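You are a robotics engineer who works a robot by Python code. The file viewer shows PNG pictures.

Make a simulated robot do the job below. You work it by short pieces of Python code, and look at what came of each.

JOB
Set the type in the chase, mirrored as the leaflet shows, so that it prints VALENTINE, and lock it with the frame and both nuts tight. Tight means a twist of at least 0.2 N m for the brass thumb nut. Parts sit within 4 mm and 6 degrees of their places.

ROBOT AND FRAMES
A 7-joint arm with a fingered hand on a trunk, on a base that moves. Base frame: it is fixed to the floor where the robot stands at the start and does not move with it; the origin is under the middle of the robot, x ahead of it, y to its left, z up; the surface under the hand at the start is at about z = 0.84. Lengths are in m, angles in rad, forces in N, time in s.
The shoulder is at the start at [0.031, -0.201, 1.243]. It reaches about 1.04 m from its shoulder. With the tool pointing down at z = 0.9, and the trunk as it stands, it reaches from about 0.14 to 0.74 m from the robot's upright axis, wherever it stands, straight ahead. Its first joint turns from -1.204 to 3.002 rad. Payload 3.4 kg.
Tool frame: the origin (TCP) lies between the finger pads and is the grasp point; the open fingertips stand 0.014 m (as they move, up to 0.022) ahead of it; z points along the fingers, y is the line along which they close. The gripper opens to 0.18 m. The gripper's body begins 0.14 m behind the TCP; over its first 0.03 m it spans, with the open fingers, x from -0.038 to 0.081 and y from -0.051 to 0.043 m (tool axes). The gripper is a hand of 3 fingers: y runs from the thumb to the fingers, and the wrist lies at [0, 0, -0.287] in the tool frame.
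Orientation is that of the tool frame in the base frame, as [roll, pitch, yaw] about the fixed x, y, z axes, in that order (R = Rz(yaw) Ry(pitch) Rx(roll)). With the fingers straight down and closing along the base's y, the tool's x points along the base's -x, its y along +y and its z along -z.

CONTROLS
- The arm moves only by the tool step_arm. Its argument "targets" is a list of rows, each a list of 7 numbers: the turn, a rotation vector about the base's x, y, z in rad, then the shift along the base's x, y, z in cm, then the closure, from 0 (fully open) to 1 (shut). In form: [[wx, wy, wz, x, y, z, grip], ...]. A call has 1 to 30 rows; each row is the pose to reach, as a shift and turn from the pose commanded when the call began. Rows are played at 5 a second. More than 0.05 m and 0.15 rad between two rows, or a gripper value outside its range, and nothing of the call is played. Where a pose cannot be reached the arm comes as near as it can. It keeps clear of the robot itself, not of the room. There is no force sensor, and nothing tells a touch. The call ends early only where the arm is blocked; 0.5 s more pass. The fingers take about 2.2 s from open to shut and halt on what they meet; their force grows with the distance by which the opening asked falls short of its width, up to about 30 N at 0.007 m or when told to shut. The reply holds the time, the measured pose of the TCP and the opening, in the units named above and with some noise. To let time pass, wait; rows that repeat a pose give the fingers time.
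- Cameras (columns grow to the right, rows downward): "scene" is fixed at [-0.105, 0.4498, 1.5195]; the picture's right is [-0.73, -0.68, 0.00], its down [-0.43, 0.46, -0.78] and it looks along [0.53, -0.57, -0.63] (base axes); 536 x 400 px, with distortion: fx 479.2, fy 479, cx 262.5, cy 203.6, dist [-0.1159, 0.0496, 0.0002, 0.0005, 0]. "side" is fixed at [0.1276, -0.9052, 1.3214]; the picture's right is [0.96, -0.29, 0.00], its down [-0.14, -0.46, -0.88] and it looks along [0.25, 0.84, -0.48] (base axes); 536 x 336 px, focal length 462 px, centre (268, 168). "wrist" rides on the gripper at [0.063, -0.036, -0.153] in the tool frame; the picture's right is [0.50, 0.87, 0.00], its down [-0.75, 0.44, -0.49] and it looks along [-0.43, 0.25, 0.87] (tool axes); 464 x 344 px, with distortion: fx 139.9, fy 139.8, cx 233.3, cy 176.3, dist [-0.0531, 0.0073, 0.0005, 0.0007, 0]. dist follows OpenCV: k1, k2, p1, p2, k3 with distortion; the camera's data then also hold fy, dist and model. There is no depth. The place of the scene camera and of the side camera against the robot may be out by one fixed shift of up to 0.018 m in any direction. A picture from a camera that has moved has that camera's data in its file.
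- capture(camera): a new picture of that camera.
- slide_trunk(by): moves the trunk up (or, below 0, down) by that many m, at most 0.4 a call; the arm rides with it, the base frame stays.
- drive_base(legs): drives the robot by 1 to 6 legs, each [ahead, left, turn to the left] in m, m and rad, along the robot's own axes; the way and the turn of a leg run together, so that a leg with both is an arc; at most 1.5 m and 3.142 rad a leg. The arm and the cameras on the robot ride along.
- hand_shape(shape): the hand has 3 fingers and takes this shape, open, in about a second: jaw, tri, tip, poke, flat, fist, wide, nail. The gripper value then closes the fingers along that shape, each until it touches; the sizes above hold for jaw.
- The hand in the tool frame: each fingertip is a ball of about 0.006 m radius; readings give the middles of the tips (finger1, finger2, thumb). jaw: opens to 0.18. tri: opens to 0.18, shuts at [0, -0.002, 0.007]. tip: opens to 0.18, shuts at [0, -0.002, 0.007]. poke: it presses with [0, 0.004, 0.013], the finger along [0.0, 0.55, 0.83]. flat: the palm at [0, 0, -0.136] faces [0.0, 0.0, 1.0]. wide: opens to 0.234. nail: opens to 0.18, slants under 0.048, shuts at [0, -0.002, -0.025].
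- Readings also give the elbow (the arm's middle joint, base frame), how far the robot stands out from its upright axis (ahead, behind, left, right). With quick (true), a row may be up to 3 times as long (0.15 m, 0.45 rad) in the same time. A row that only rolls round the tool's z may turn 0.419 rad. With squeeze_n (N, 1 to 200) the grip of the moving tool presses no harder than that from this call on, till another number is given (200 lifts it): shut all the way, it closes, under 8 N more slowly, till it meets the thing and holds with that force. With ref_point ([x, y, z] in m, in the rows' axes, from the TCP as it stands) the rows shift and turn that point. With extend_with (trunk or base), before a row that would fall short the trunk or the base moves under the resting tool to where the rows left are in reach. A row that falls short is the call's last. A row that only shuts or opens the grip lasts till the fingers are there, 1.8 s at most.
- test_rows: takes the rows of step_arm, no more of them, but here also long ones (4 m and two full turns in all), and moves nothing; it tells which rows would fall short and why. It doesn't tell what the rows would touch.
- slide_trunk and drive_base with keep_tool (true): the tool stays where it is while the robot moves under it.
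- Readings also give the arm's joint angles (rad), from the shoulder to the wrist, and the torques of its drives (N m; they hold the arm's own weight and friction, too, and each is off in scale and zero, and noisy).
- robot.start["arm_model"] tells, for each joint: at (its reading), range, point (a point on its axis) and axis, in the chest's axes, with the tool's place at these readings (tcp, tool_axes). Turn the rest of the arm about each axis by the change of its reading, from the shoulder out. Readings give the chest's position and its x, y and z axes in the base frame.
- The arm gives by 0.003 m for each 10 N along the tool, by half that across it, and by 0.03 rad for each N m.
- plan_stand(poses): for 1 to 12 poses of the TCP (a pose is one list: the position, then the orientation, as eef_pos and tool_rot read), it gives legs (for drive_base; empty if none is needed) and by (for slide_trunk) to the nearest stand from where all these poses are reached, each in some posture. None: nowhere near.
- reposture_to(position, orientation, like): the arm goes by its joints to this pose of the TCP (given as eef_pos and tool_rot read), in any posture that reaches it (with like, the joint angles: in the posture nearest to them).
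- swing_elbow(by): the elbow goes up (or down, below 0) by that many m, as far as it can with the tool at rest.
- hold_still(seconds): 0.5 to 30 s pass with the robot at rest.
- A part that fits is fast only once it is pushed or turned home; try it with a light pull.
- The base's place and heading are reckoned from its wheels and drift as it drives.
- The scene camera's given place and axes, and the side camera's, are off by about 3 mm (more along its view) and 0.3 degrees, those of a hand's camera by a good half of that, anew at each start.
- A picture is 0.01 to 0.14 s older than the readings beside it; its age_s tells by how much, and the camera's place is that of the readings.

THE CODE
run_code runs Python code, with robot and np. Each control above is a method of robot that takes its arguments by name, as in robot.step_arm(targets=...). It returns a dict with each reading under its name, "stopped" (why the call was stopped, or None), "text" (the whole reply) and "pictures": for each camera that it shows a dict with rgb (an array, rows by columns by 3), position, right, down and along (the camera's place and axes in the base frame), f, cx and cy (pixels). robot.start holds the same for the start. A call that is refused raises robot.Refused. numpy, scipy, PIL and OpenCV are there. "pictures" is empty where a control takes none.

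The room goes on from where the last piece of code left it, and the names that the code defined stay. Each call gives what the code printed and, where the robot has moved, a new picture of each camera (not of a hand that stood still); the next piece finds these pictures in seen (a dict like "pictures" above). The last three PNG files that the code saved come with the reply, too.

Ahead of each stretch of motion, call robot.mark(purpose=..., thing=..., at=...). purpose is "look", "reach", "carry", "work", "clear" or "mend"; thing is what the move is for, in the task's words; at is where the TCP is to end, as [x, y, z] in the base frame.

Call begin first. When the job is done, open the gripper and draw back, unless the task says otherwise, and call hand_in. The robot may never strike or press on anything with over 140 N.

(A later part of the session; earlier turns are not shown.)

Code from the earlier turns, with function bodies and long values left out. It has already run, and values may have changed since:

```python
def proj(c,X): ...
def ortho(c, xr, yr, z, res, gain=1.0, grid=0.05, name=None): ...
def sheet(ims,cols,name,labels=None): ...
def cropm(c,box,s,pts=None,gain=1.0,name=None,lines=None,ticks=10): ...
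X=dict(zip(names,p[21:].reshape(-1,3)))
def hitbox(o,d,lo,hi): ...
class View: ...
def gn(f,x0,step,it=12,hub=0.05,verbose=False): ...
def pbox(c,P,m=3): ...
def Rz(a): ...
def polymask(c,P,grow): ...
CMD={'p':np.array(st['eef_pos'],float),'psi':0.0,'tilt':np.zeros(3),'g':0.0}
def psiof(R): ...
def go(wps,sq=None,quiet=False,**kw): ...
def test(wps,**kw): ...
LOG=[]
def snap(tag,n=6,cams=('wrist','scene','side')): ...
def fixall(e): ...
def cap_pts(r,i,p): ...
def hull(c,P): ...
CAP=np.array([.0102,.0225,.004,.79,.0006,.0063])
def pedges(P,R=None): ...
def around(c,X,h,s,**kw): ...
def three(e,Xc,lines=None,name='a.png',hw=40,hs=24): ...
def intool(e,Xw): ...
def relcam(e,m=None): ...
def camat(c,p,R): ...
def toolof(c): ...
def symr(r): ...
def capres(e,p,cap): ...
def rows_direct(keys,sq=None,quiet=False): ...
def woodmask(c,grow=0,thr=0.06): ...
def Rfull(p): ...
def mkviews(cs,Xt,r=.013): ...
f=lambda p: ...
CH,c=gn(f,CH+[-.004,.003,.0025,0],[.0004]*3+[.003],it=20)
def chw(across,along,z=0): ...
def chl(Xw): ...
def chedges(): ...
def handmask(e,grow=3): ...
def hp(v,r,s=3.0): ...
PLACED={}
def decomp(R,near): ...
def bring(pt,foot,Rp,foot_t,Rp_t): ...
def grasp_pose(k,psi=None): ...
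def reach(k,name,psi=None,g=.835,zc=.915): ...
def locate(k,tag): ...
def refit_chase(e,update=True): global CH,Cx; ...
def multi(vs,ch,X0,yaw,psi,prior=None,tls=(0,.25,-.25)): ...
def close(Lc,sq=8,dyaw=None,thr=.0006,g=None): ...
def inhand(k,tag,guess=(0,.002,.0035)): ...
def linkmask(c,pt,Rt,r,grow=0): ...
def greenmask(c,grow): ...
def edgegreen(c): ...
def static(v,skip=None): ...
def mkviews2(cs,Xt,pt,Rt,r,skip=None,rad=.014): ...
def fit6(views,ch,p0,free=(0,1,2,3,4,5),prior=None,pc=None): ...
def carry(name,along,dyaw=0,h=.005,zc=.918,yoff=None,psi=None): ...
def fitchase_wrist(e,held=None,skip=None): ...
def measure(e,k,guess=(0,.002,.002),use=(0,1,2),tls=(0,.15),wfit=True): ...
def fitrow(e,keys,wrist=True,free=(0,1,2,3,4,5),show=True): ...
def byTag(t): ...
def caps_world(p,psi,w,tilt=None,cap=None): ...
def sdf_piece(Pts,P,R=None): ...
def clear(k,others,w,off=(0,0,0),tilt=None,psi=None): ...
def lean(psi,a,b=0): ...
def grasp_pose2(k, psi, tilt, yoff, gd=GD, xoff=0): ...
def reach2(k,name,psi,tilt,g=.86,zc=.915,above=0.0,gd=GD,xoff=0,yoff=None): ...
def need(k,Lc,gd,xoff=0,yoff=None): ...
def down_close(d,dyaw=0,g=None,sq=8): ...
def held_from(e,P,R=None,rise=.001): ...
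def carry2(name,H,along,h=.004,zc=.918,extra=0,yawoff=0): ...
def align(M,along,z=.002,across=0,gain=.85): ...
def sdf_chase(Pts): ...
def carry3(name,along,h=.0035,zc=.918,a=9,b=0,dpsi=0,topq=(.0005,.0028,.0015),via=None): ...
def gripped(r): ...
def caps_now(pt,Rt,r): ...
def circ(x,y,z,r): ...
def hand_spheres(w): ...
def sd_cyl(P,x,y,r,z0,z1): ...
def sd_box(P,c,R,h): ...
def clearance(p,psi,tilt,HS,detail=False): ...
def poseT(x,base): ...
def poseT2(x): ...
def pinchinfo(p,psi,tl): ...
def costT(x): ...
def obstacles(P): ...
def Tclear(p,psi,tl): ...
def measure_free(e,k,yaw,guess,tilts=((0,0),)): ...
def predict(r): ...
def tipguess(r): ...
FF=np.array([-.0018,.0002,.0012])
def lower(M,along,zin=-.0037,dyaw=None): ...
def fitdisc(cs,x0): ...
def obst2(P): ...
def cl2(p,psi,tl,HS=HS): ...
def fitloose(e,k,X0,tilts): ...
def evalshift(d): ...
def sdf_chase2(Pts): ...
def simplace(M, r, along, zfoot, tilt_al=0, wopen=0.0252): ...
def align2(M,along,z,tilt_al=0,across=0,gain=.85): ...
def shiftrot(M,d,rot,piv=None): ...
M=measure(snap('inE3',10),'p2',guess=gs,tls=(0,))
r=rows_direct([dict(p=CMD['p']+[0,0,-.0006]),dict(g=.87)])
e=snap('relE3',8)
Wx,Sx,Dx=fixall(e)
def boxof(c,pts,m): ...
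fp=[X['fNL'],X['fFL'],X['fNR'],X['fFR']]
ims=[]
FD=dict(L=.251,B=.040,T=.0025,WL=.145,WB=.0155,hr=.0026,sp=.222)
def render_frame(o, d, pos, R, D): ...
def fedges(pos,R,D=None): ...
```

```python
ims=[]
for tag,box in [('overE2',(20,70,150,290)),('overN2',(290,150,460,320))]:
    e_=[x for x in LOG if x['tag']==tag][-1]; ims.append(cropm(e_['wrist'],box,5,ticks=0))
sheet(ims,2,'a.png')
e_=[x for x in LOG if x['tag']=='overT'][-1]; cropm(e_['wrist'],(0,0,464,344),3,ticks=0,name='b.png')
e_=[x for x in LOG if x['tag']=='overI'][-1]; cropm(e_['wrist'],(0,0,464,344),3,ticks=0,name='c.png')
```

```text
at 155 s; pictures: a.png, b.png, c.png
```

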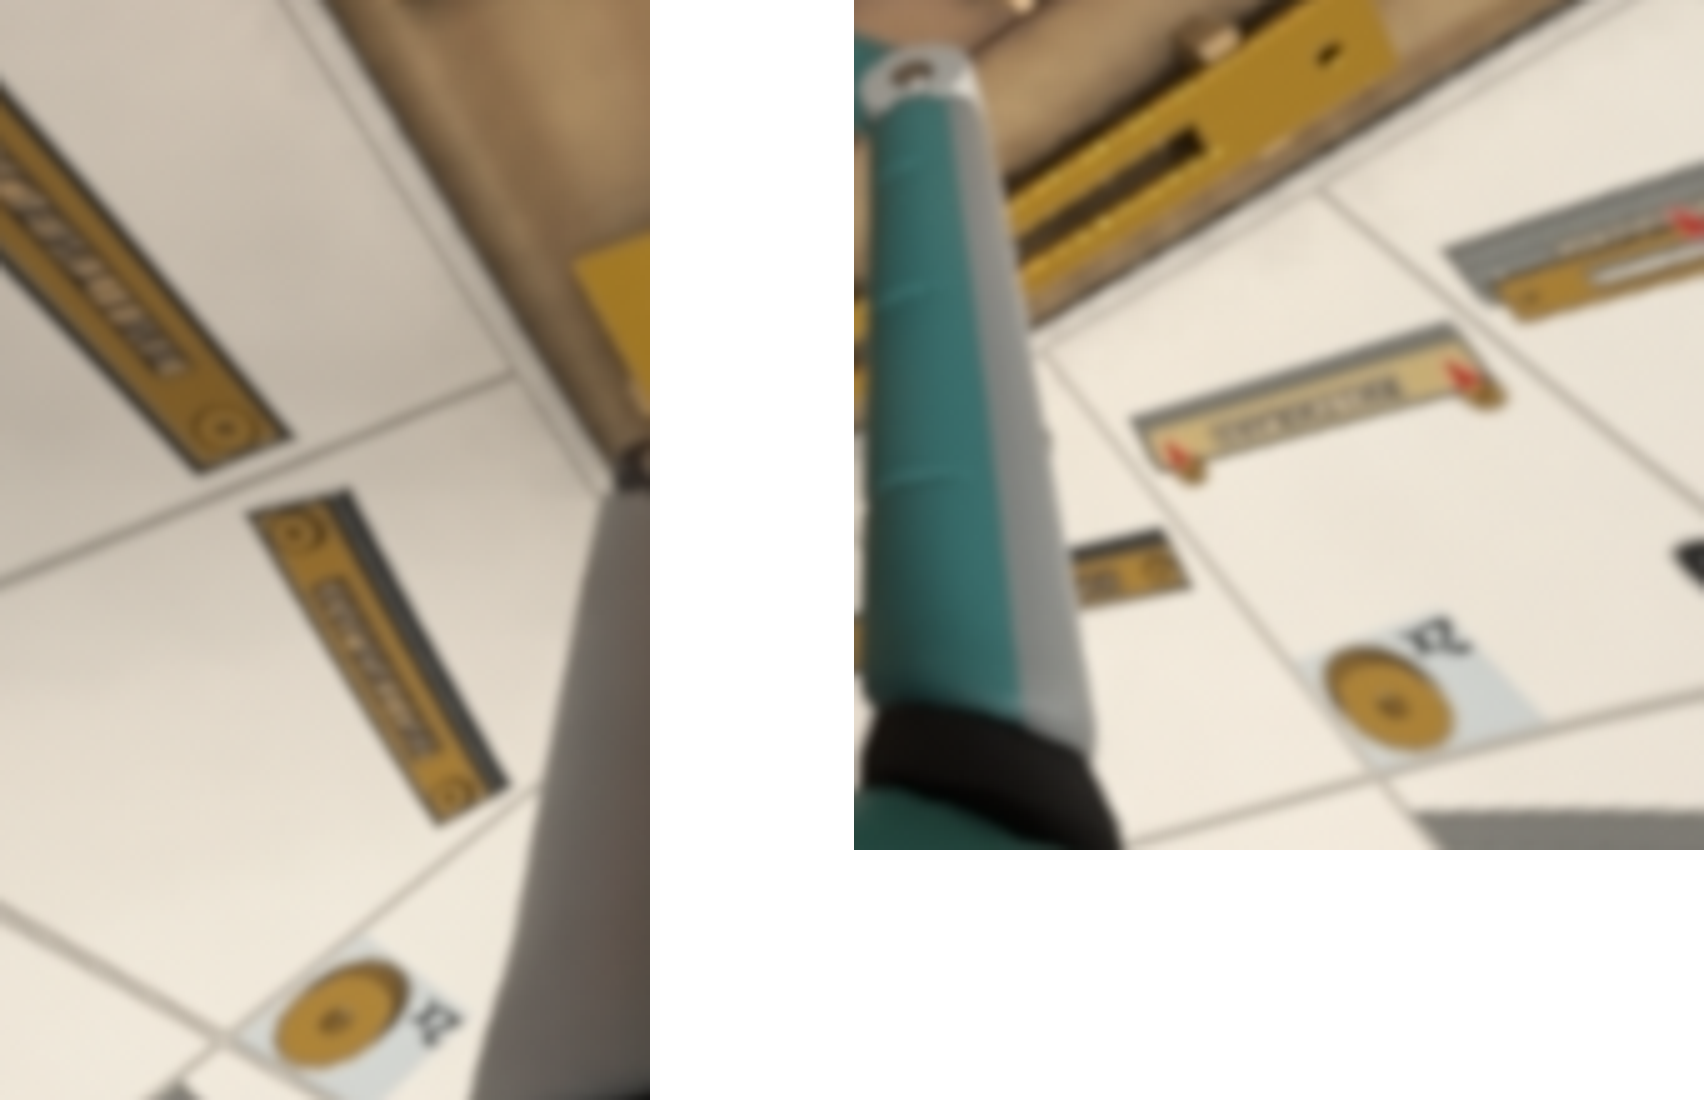

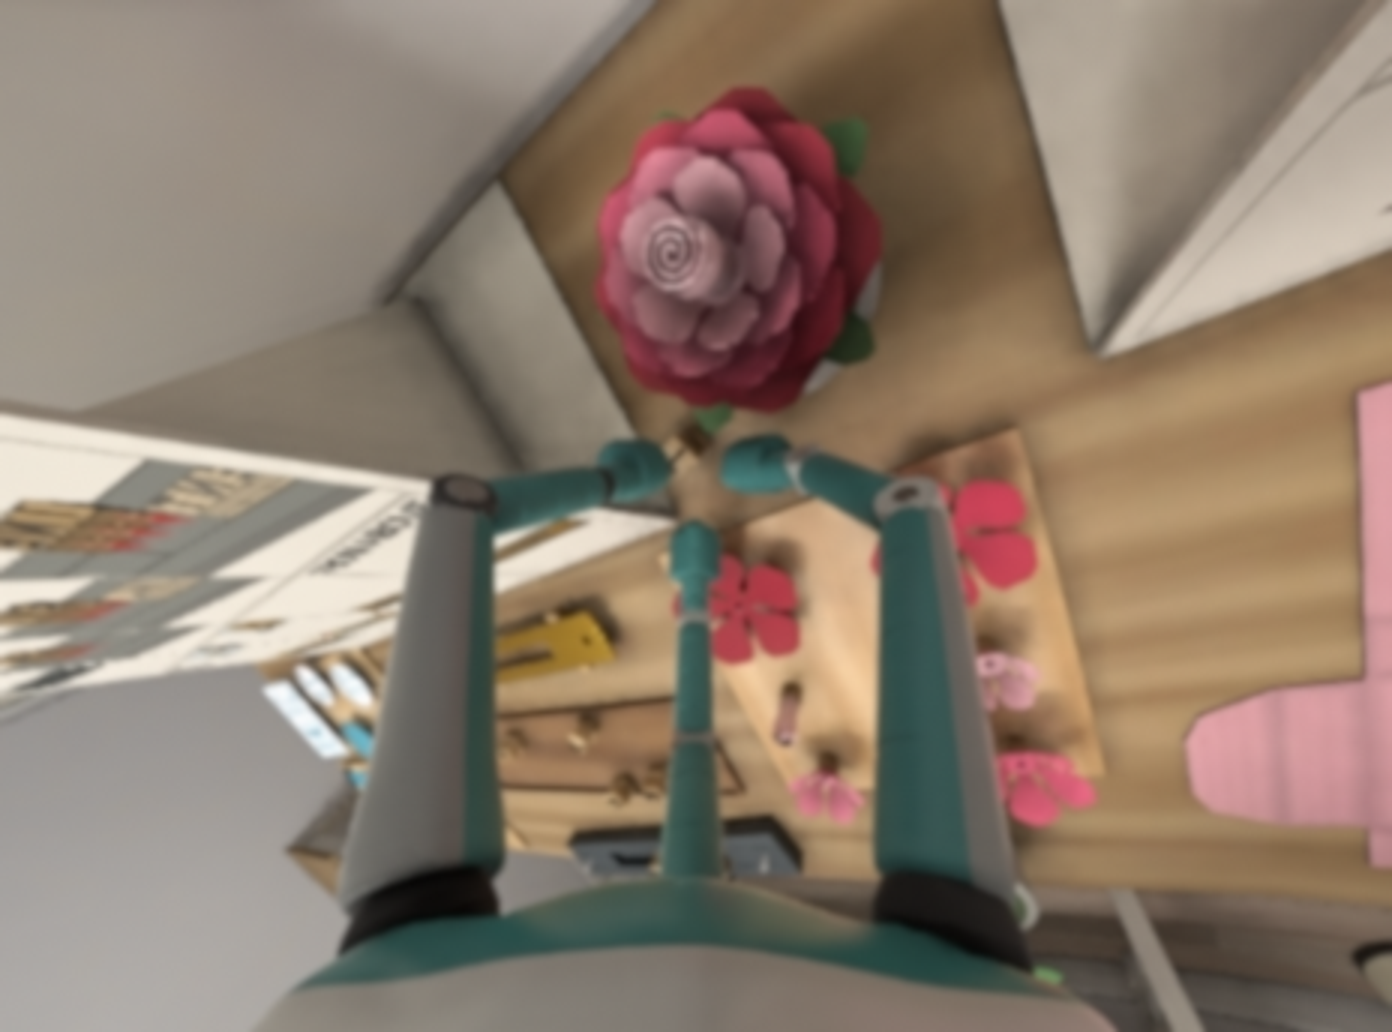

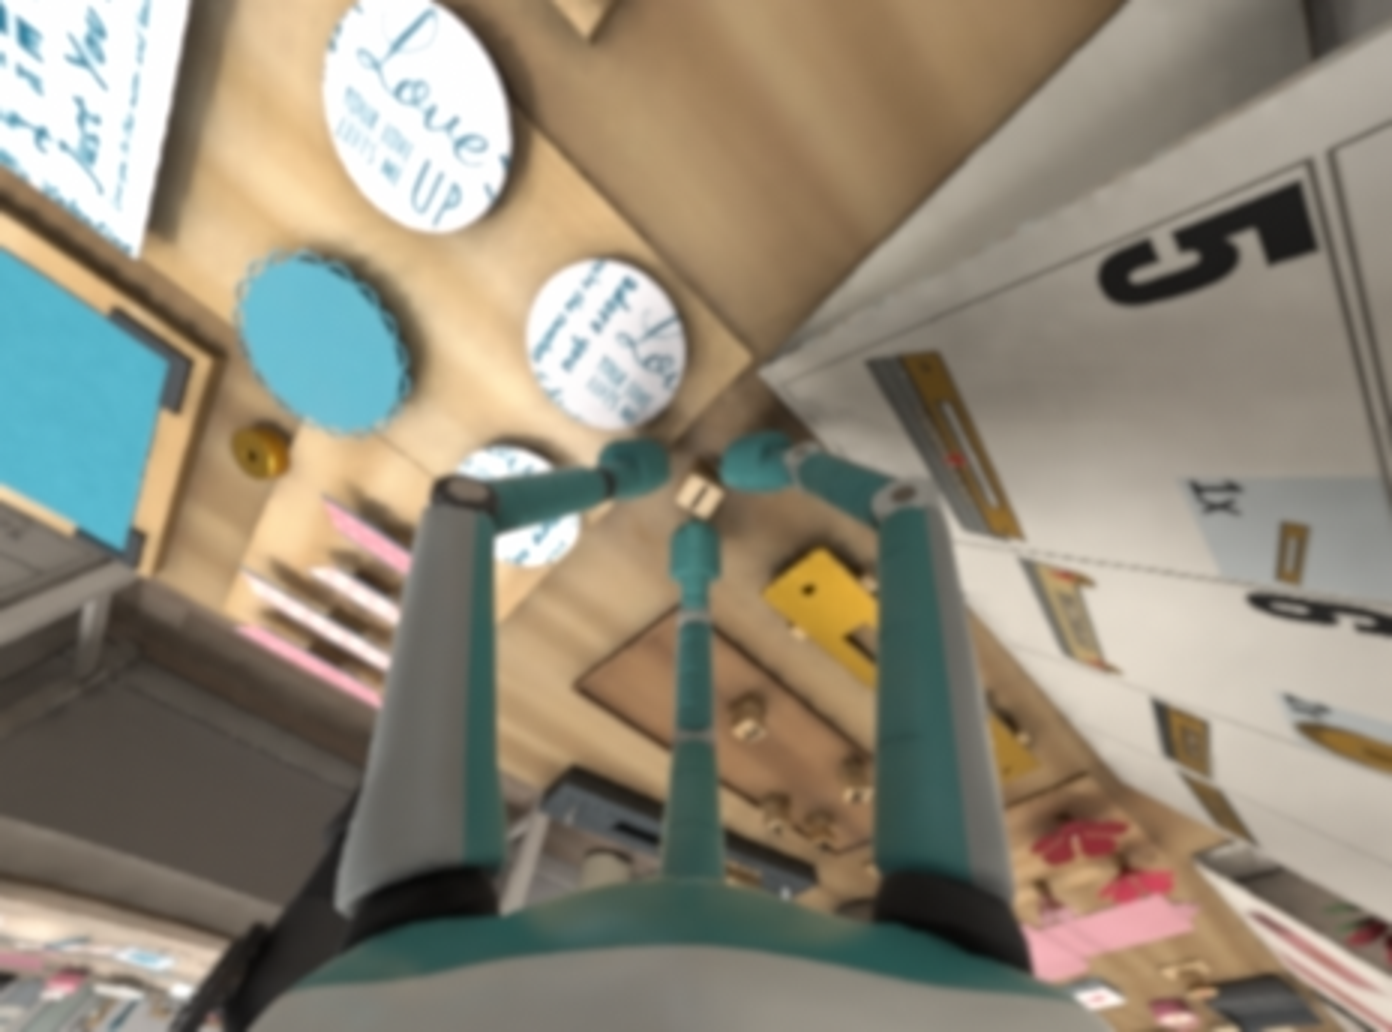

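```python
def yview(c,pts,mask=None,ref=None):
    w=c['f']<200; m=polymask(c,pts,3).astype(np.float32)
    if mask is not None: m=m*mask
    v=View(c,pbox(c,pts,4),3 if w else 5,1.15 if w else .25,m)
    return v
def fpts(pos,R,m=.001): return [pos+R@[a*(FD['B']/2+m),b*(FD['L']/2+m),z] for a in(1,-1) for b in np.linspace(-1,1,9) for z in(0,-.004)]
F0=np.array([.516,-.130,.855,np.radians(1.3),0,0])
eS=[x for x in LOG if x['tag']=='relT'][-1]; _,Sx,Dx=fixall(eS)
cams=[(Sx,None),(Dx,None)]
for tag in ['overE2','overN2','relE3']:
    e_=[x for x in LOG if x['tag']==tag][-1]; cams.append((fixall(e_)[0],handmask(e_,3)*greenmask(e_['wrist'],3)))
vs=[]
for c,m in cams[:4]:
    v=yview(c,fpts(F0[:3],Rfull(F0)),m); im=v.img; k=np.median((im[...,0]/(im[...,2]+.01))[(im[...,0]/(im[...,2]+.01)<2.3)&(im[...,0]/(im[...,2]+.01)>1.3)]); 
    y=im[...,0]-k*im[...,2]; y=np.maximum(y,-.03); v.img0=im; v.img=np.stack([y,y,y],-1)*1.5; vs.append(v); print(k)
keys=['L','B','T','WL','WB','hr','sp']
def f(p):
    D=dict(zip(keys,p[4:11])); out=[]
    for i,v in enumerate(vs):
        off=np.zeros(3) if i<2 else np.r_[p[11+2*(i-2):13+2*(i-2)],0]
        lab=render_frame(v.o,v.d,p[:3]+off,Rz(p[3]),D)[0]; out.append(v.fit(lab,8,smooth=(3,)))
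    return np.concatenate(out+[p[11:]/.001*.05])
p,c=gn(f,np.r_[F0[:4],[FD[k] for k in keys],np.zeros(4)],[.0004]*3+[.003]+[.0005]*7+[.0004]*4,it=15,hub=.08)
print(p[:3],np.degrees(p[3]),dict(zip(keys,(p[4:11]*1e3).round(2))),p[11:]*1e3,c)
sheet([v.show(5) for v in vs],2,'a.png')
```

```text
1.7032081
1.7659616
1.649415
1.6666667
[ 0.5165 -0.1298  0.8547] 0.9259770181852337 {'L': np.float64(249.87), 'B': np.float64(39.54), 'T': np.float64(5.78), 'WL': np.float64(146.38), 'WB': np.float64(18.05), 'hr': np.float64(5.3), 'sp': np.float64(220.43)} [ 0.0375 -0.6151 -0.4346  0.9434] 75.76538088365464
at 155 s; pictures: none, as the robot has not moved
```

View a.png

```text
The path a.png is not an absolute path, it should start with `/`. Maybe you meant /a.png?
```

```python
import os; print(os.getcwd())
sheet([v.show(5) for v in vs],2,'b.png')
```

```text
/workdir/runs/start0
at 155 s; pictures: none, as the robot has not moved
```

View /workdir/runs/start0/b.png

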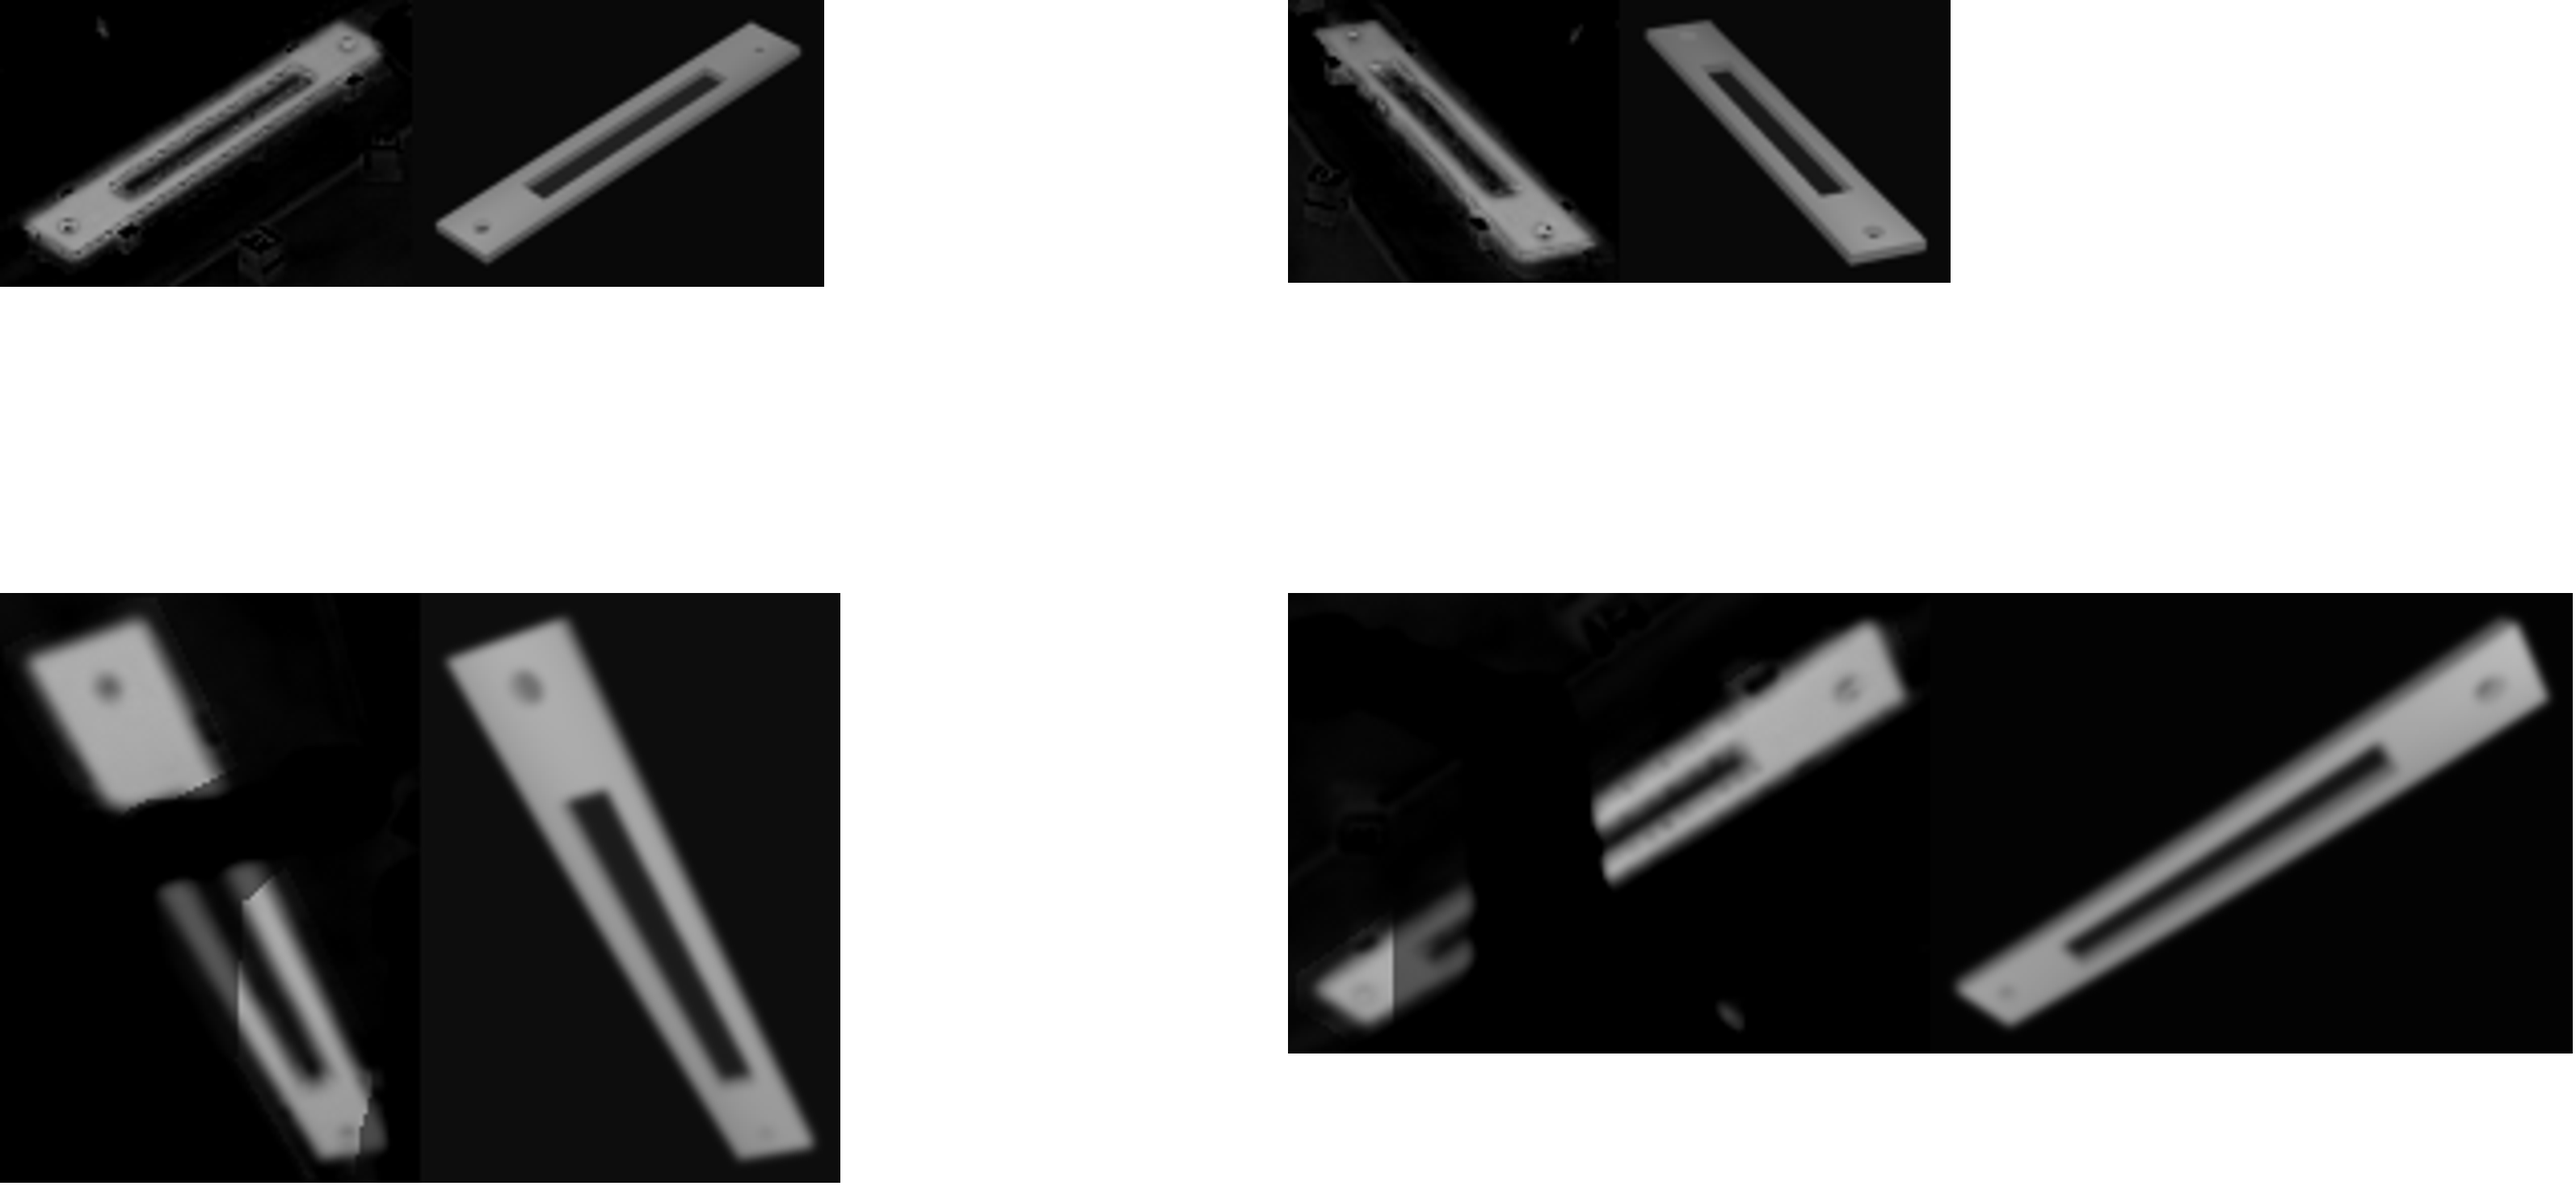

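```python
FP=np.array([.5163,-.1298,.8548,np.radians(1.1),0,0]); FD.update(L=.250,WL=.146,WB=.0168,sp=.2212)
def gapgeom(w):
    C=caps_world(np.zeros(3),180+90,w)  # psi=270: tool y = +x
    th=C[2][C[2][:,0].argmax()]; fi=C[0][C[0][:,0].argmin()]; return th,fi
for w in(.056,.059,.062,.074): th,fi=gapgeom(w); print(w,(th*1e3).round(1),(fi*1e3).round(1),'gap',round((fi[0]-th[0])*1e3,1),'mid',round((fi[0]+th[0])*500,1))
psiF=270+np.degrees(FP[3]); tF=FP[:3]+Rz(FP[3])@[.0104,0,0]; tF[2]=.8602
HSo=hand_spheres(.074); print(tF,cl2(tF,psiF,None,HSo),clearance(tF,psiF,None,HSo,True))
c=tF-FF+[0,0,.018]; p0=CMD['p'].copy(); u=c-p0; u[2]=0; u/=np.linalg.norm(u)
wps=[dict(p=p0+[0,0,.026],v=.012),dict(p=np.r_[(p0+u*.03)[:2],.918],v=.03),dict(p=np.r_[(c-u*.03)[:2],.915],psi=psiF-5,tilt=np.zeros(3),g=1-.074/.18,v=.04),dict(p=c+[0,0,.012],psi=psiF,v=.02),dict(p=c,v=.008)]
test(wps)
```

```text
0.056 [-29.1   0.   -6.7] [ 8.9 34.  -8.6] gap 38.1 mid -10.1
0.059 [-30.6   0.   -6.7] [ 9.7 35.3 -8.6] gap 40.3 mid -10.5
0.062 [-32.1   0.   -6.7] [10.4 36.5 -8.6] gap 42.6 mid -10.8
0.074 [-38.1   0.   -6.7] [13.4 41.7 -8.6] gap 51.6 mid -12.3
[ 0.5267 -0.1296  0.8602] {'board': (10.9, 1), 'c1': (160.3, 0), 'c2': (178.7, 0), 'mat': (144.0, 0), 'frame': (3.9, 1)} {'board': (10.9, 1), 'plate': (15.4, 1), 'pot': (215.9, 1), 'flower': (213.8, 1), 'red1': (132.8, 1), 'red2': (241.3, 1), 'table': (4.9, 0)}
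18 rows: every row is in reach
at 155 s; pictures: scene, wrist, side
```

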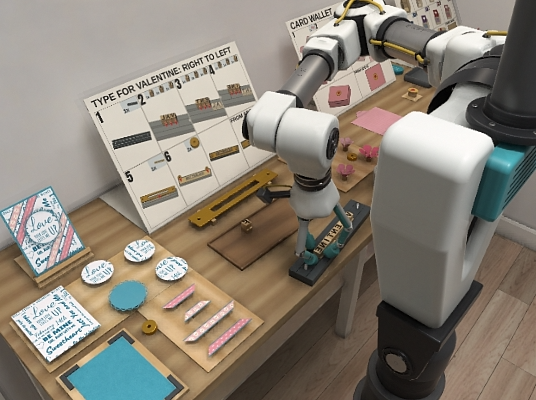

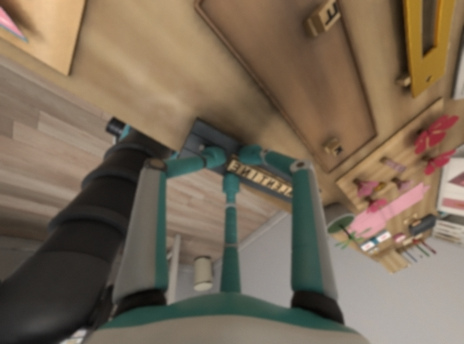

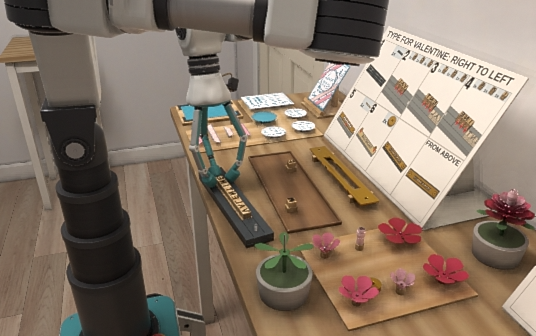

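```python
robot.mark(purpose='reach',thing='frame',at=tF.tolist())
r=go(wps); print(r['fingertips'])
e=snap('overF',8); Wx,Sx,Dx=fixall(e); pt,Rt=toolof(Wx); C=caps_now(pt,Rt,r)
L=fedges(FP[:3],Rfull(FP)); print(pt,psiof(Rt))
hl=lambda c:[hull(c,c_) for c_ in C]
cropm(Wx,(100,40,380,300),4,lines=L+hl(Wx),name='a.png')
sheet([around(Sx,FP[:3],40,9,lines=L+hl(Sx),gain=1.2),around(Dx,FP[:3],40,9,lines=L+hl(Dx),gain=1.2)],2,'b.png')
```

```text
t 158.7 stopped None pos [0.5274, -0.1284, 0.8764] err mm [-1.1  1.4 -0.6] rot err deg [-0.18  0.32  0.11] w 0.0734 q [1.573, 0.7, -1.733, 1.63, -1.611, 1.396, -2.225]
[[0.0366, 0.0212, 0.0067], [-0.0368, 0.0214, 0.0069], [0.0002, -0.0433, 0.0074]]
[ 0.5274 -0.1287  0.8768] 271.2385561364983
at 159 s; pictures: scene, wrist, side, a.png, b.png
```

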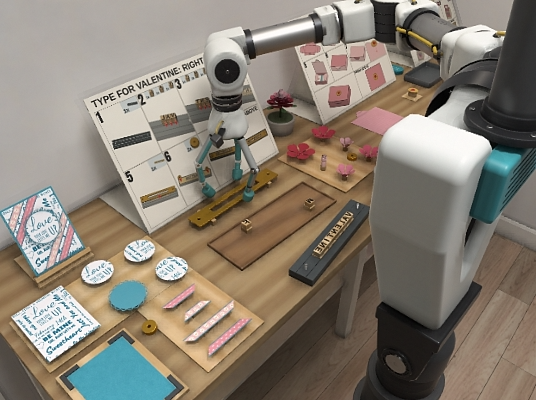

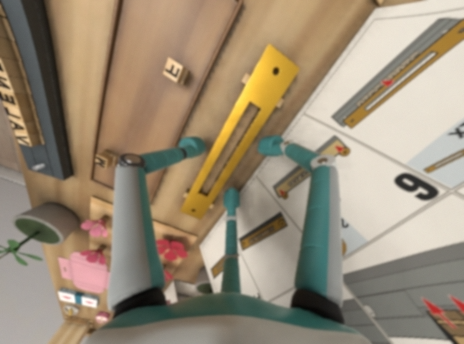

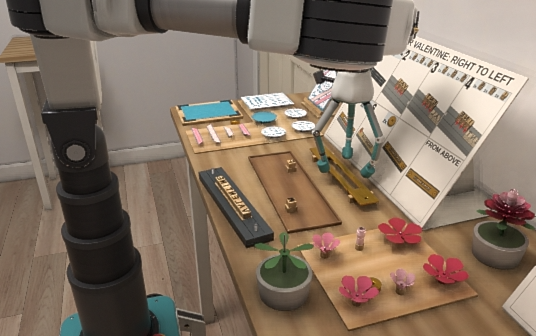

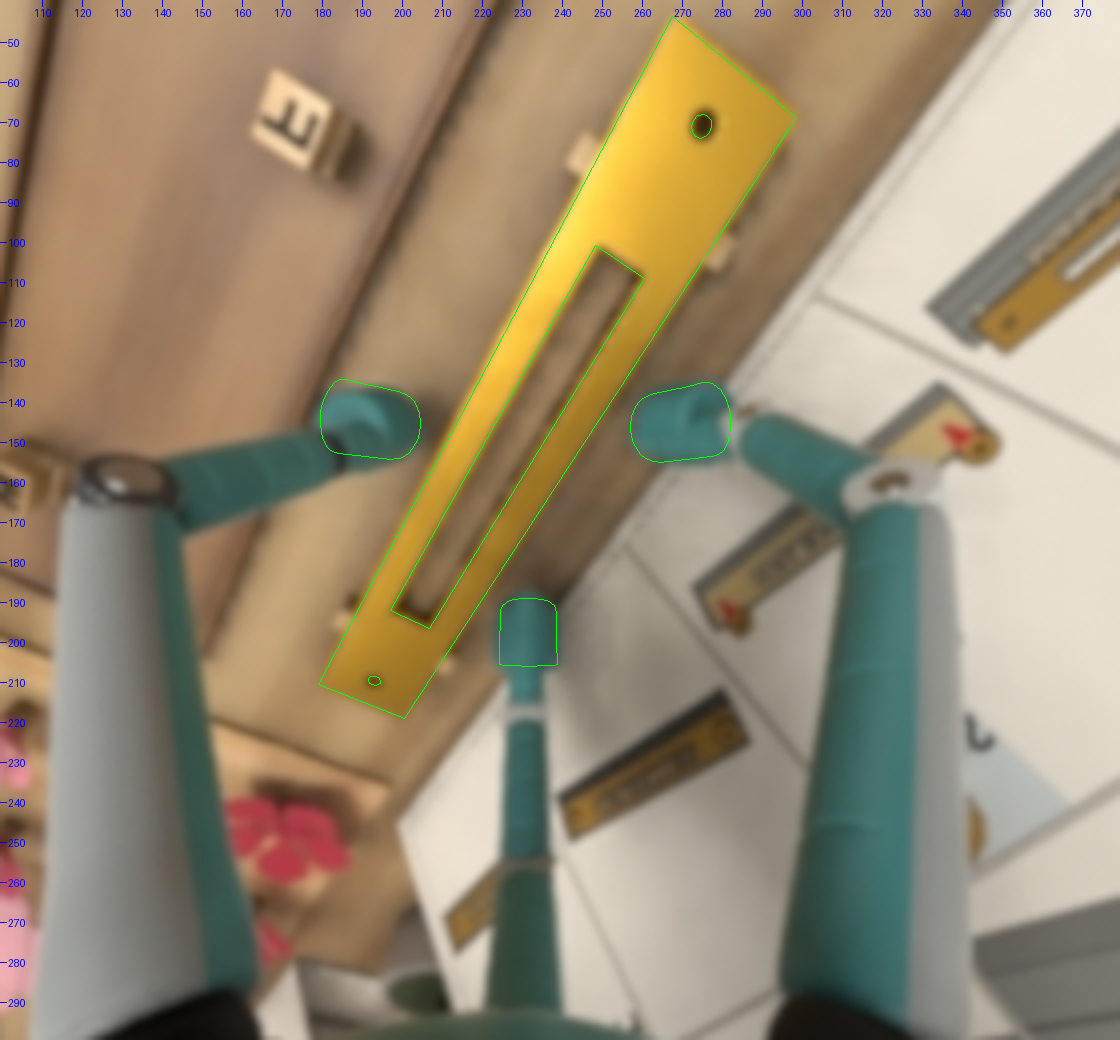

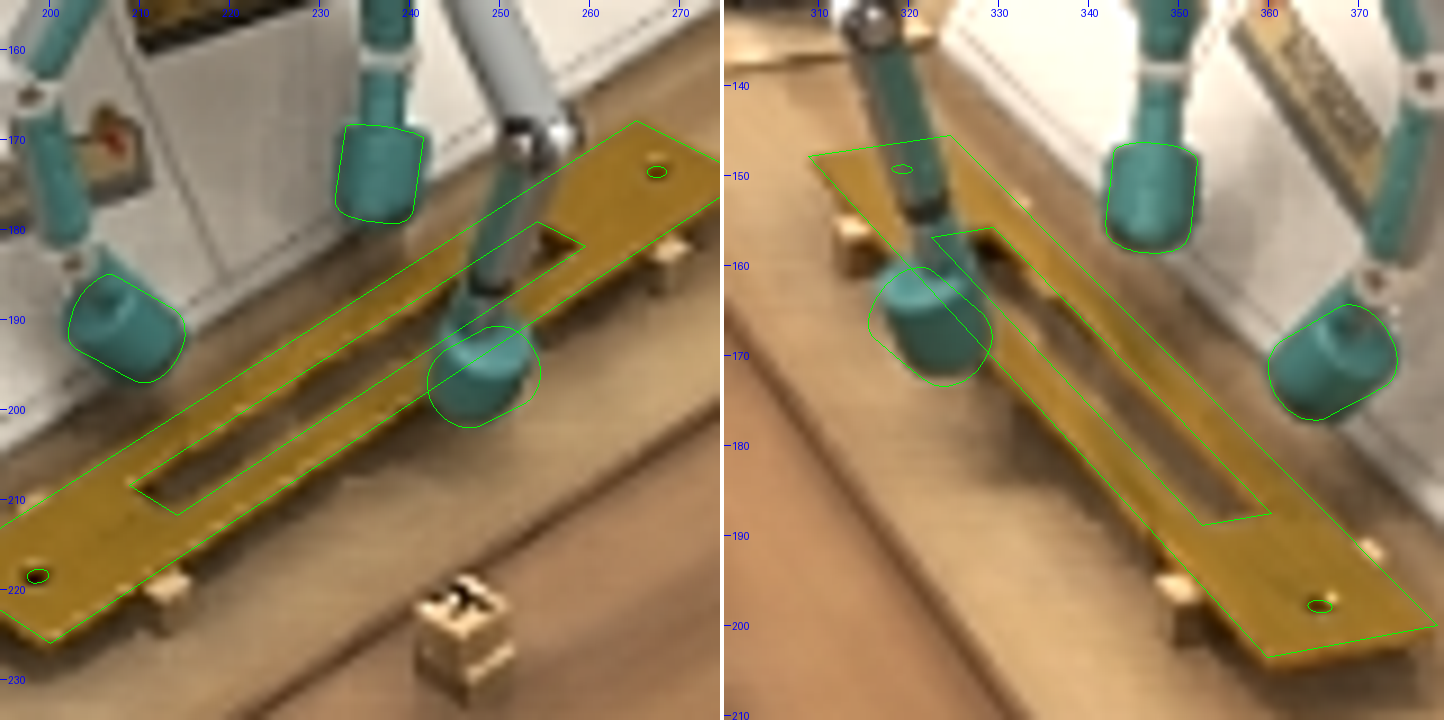

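```python
def lum(v): 
    y=v.img@np.array([.299,.587,.114],np.float32); v.img=np.stack([y,y,y],-1); return v
def frameview_w(c,e,pos,R):
    m=handmask(e,1)*greenmask(c,2); v=yview(c,fpts(pos,R),m); return v
v=frameview_w(Wx,e,FP[:3],Rfull(FP)); im=v.img; y=np.maximum(im[...,0]-1.65*im[...,2],-.03); v.img=np.stack([y,y,y],-1)*1.5
def f(p):
    D={**FD,**dict(zip(['B','WL','WB','hr','L'],p[4:]))}; lab=render_frame(v.o,v.d,p[:3],Rz(p[3]),D)[0]; lab=np.array([0,3,3,3,0,3,0,3])[lab]
    return np.r_[hp(v,v.fit(lab,4,smooth=(3,)),4.),(p[2]-.8548)/.001*.3]
p,c=gn(f,np.r_[FP[:4],[FD[k] for k in ['B','WL','WB','hr','L']]],[.0004]*3+[.003]+[.0004]*5,it=15,hub=.08)
print(p[:3],np.degrees(p[3]),(p[4:]*1e3).round(2),c)
v.show(3).save('a.png')
# cap slant
def capmask_fit(cs,pt,Rt,r,p0,free):
    vs=[]
    for c in cs:
        for i in range(3):
            P=pt+cap_pts(r,i,p0)@Rt.T; b=[int(x) for x in pbox(c,P,4)]; im=np.asarray(c['rgb'],np.float32)[b[1]:b[3],b[0]:b[2]]
            g=(im[...,1]-im[...,0])/(im.mean(-1)+15); vs.append((c,i,b,np.clip((g+.1)/.55,0,1)))
    return vs
al=[.79,.65,.55,.45]
ims=[]
for a_ in al:
    cp=CAP.copy(); cp[3]=a_; C=[pt+cap_pts(r,i,cp)@Rt.T for i in range(3)]
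    for c,i in((Sx,0),(Dx,1),(Dx,2),(Sx,2)): ims.append(around(c,C[i].mean(0),12,11,lines=[hull(c,C[i])],gain=1.3))
sheet(ims,4,'b.png')
```

```text
[ 0.5166 -0.1293  0.8549] 0.9992132555146415 [ 40.26 146.01  16.18   2.76 250.93] 24.805016669654922
at 159 s; pictures: a.png, b.png
```

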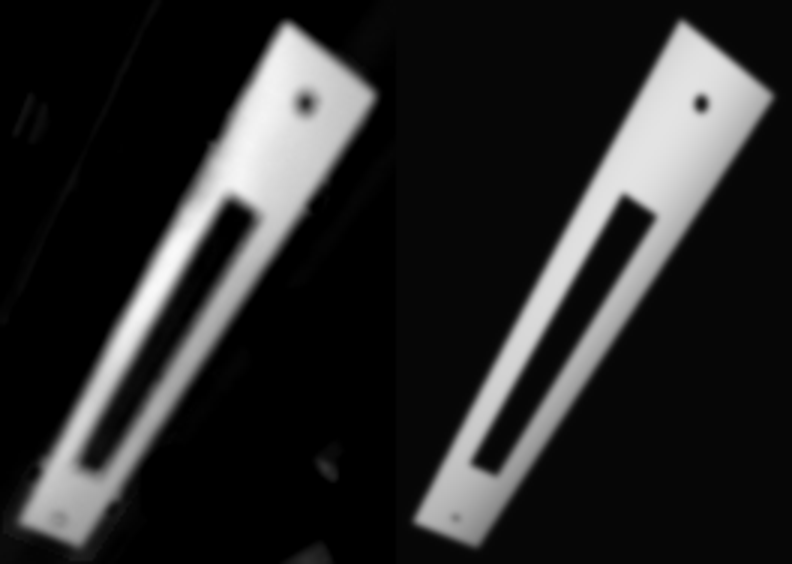

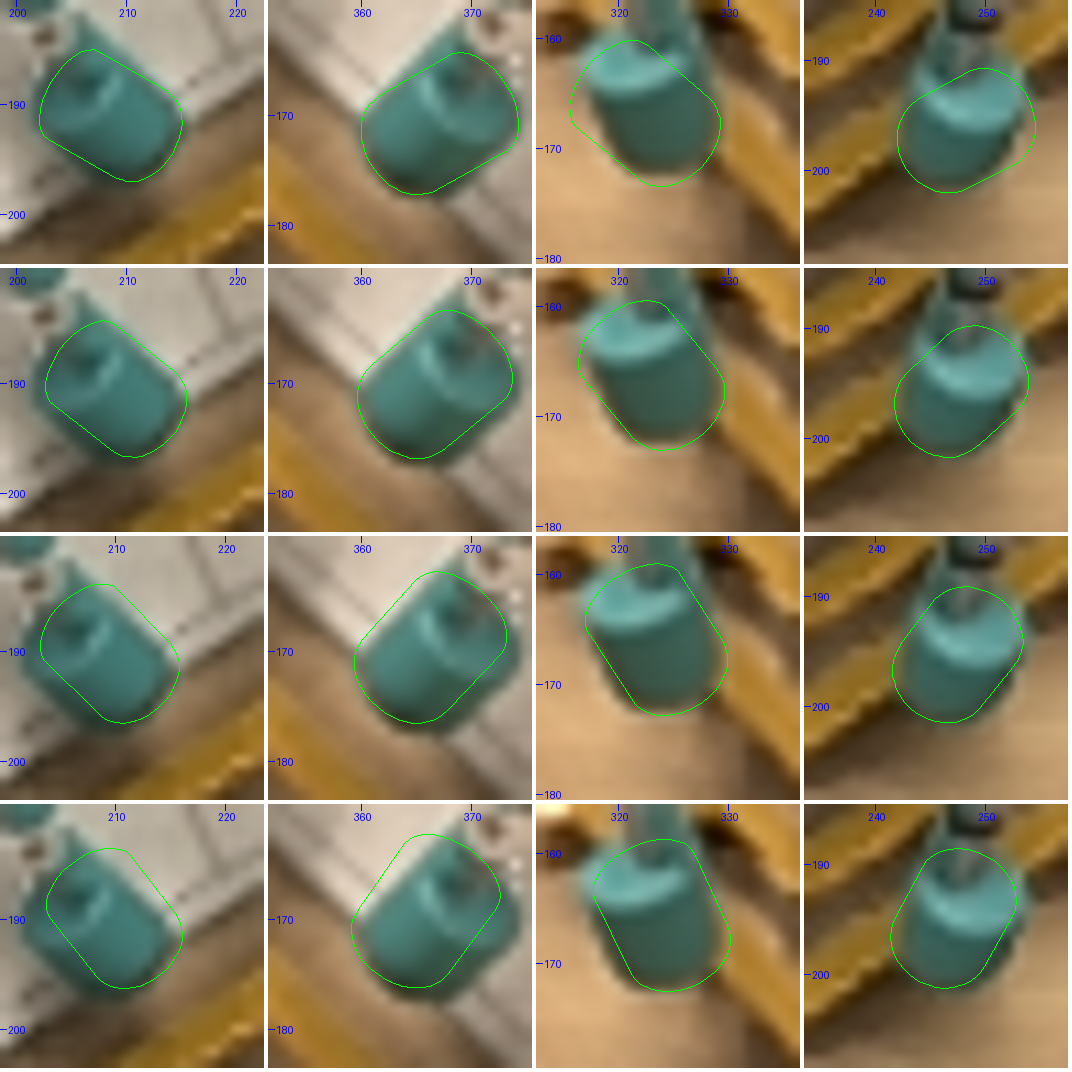

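```python
FD.update(B=.0402,WL=.146,WB=.0162,hr=.00275,L=.2508); FP[:4]=[.5165,-.1295,.8548,np.radians(1.0)]
p0=CMD['p'].copy(); d=np.array([-.0004,-.0005,-.0164])
r=rows_direct([dict(p=p0+d*[.7,.7,.2],psi=CMD['psi']-.2),dict(p=p0+d*[1,1,.55]),dict(p=p0+d*[1,1,.85]),dict(p=p0+d),dict(),dict(g=1-.052/.18)],sq=12); print(r['fingertips'])
e=snap('gripF',8); Wx,Sx,Dx=fixall(e); pt,Rt=toolof(Wx); C=caps_now(pt,Rt,r); print(pt)
L=fedges(FP[:3],Rfull(FP))
cropm(Wx,(150,20,330,230),5,lines=L,name='a.png')
sheet([around(Sx,FP[:3],30,12,lines=L,gain=1.3),around(Dx,FP[:3],30,12,lines=L,gain=1.3)],2,'b.png')
```

```text
t 161.5 stopped None pos [0.526, -0.1303, 0.8624] err mm [-2.1  0.   1.8] rot err deg [-0.18  0.2   0.31] w 0.0472 q [1.552, 0.7, -1.742, 1.627, -1.63, 1.374, -2.225]
[[0.0178, 0.0147, 0.0067], [-0.0179, 0.0149, 0.0058], [0.0004, -0.0342, 0.0073]]
[ 0.526  -0.1289  0.8621]
at 162 s; pictures: scene, wrist, side, a.png, b.png
```

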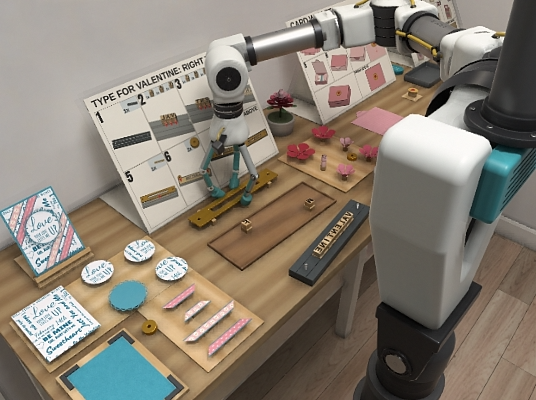

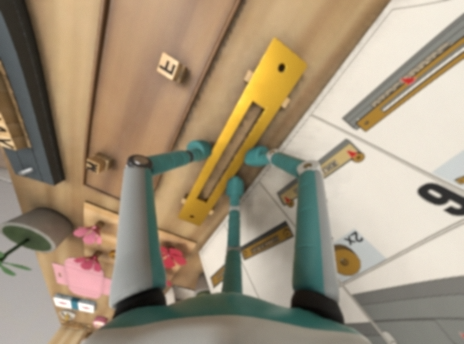

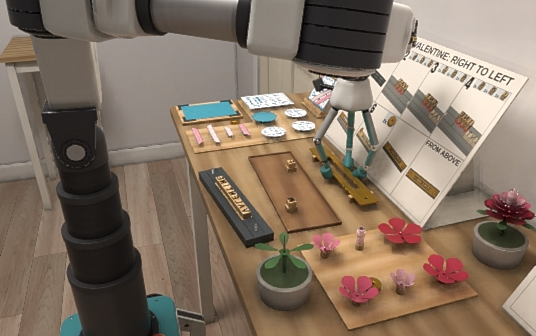

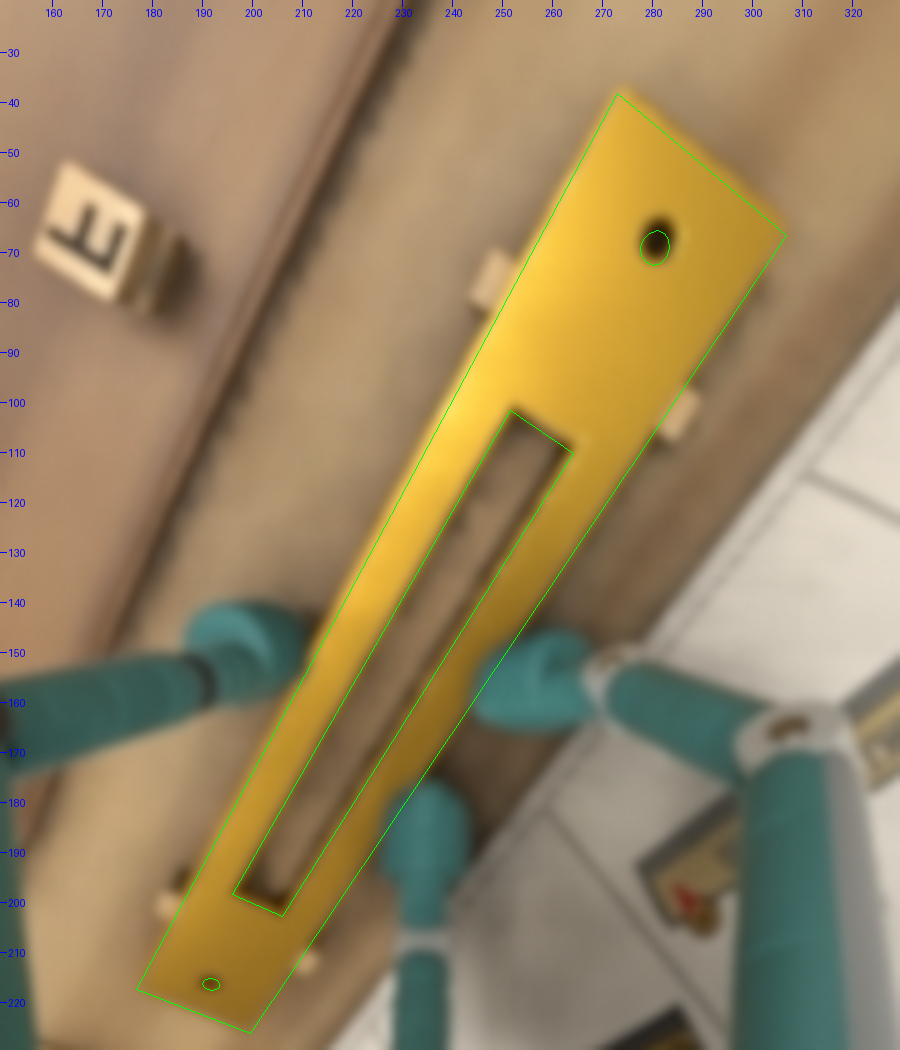

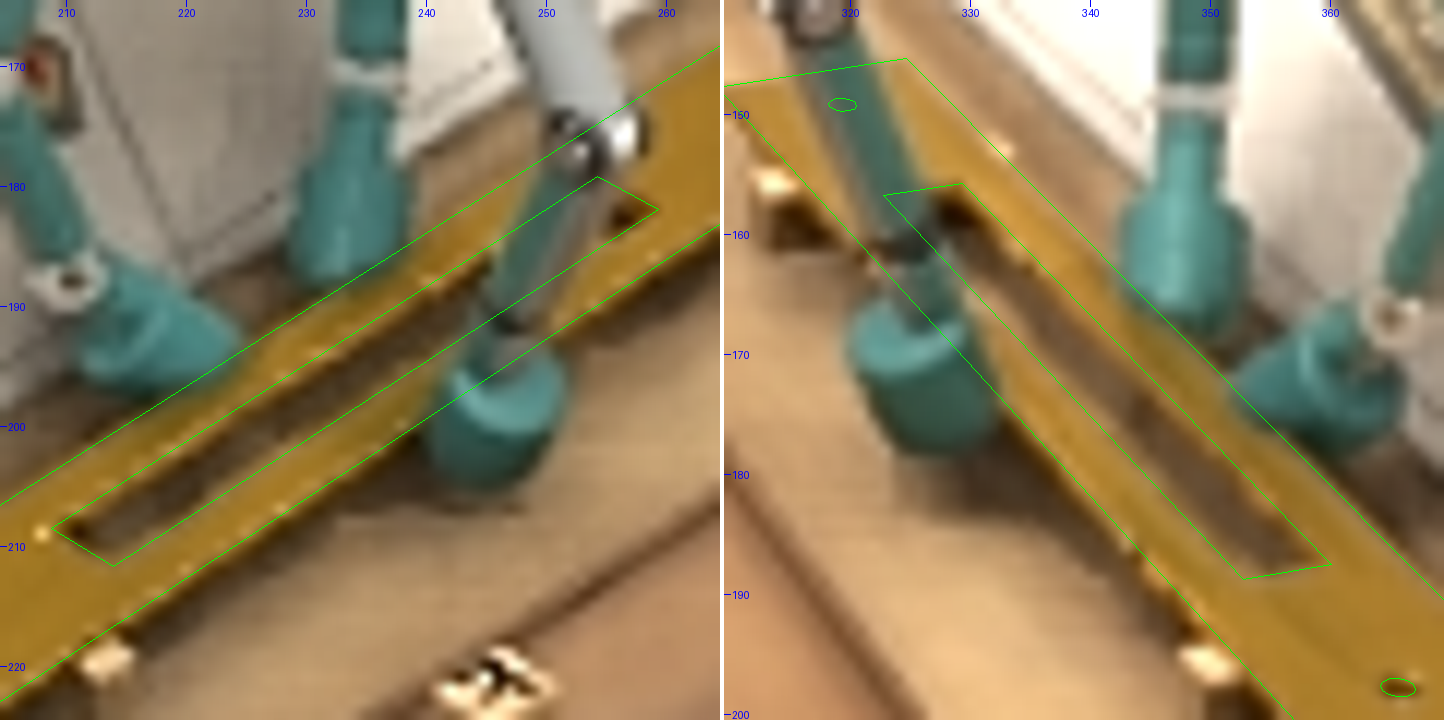

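```python
def fitframe_w(c,e,p0,prior=(.02,.02,.01,.2,.1,.1),show=None,extra=None):
    m=handmask(e,1)*greenmask(c,2)
    if extra is not None: m=m*extra
    v=yview(c,fpts(p0[:3],Rfull(p0),.004),m); im=v.img; y=np.maximum(im[...,0]-1.65*im[...,2],-.03); v.img=np.stack([y,y,y],-1)*1.5
    def f(p):
        lab=render_frame(v.o,v.d,p[:3],Rfull(p),FD)[0]; lab=np.array([0,3,3,3,0,3,0,3])[lab]
        return np.r_[hp(v,v.fit(lab,4,smooth=(3,)),4.),(p-p0)/np.array(prior)*.1]
    p,cs=gn(f,p0,[.0004]*3+[.003,.02,.003][:3],it=15,hub=.08)
    if show: v.show(3).save(show)
    return p,cs
tcpF=chw(.0104,0,.014)
robot.mark(purpose='carry',thing='frame',at=tcpF.tolist())
r=go([dict(p=CMD['p']+[0,0,.016],v=.006)]); print(r['fingertips'])
e=snap('liftF',8); Wx,Sx,Dx=fixall(e); pt,Rt=toolof(Wx); print(pt)
g0=FP.copy(); g0[2]+=.015
L=fedges(g0[:3],Rfull(g0))
cropm(Wx,(150,20,330,230),4,lines=L,name='a.png')
sheet([around(Sx,g0[:3],50,8,lines=L,gain=1.3),around(Dx,g0[:3],50,8,lines=L,gain=1.3)],2,'b.png')
```

```text
t 163.0 stopped None pos [0.5243, -0.13, 0.8776] err mm [-3.8  0.3  1. ] rot err deg [-0.18  0.2   0.31] w 0.0524 q [1.571, 0.703, -1.73, 1.637, -1.614, 1.398, -2.224]
[[0.0284, 0.0158, 0.0075], [-0.0282, 0.0154, 0.0072], [0.0, -0.0327, 0.0071]]
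[ 0.5252 -0.1287  0.8779]
at 163 s; pictures: scene, wrist, side, a.png, b.png
```

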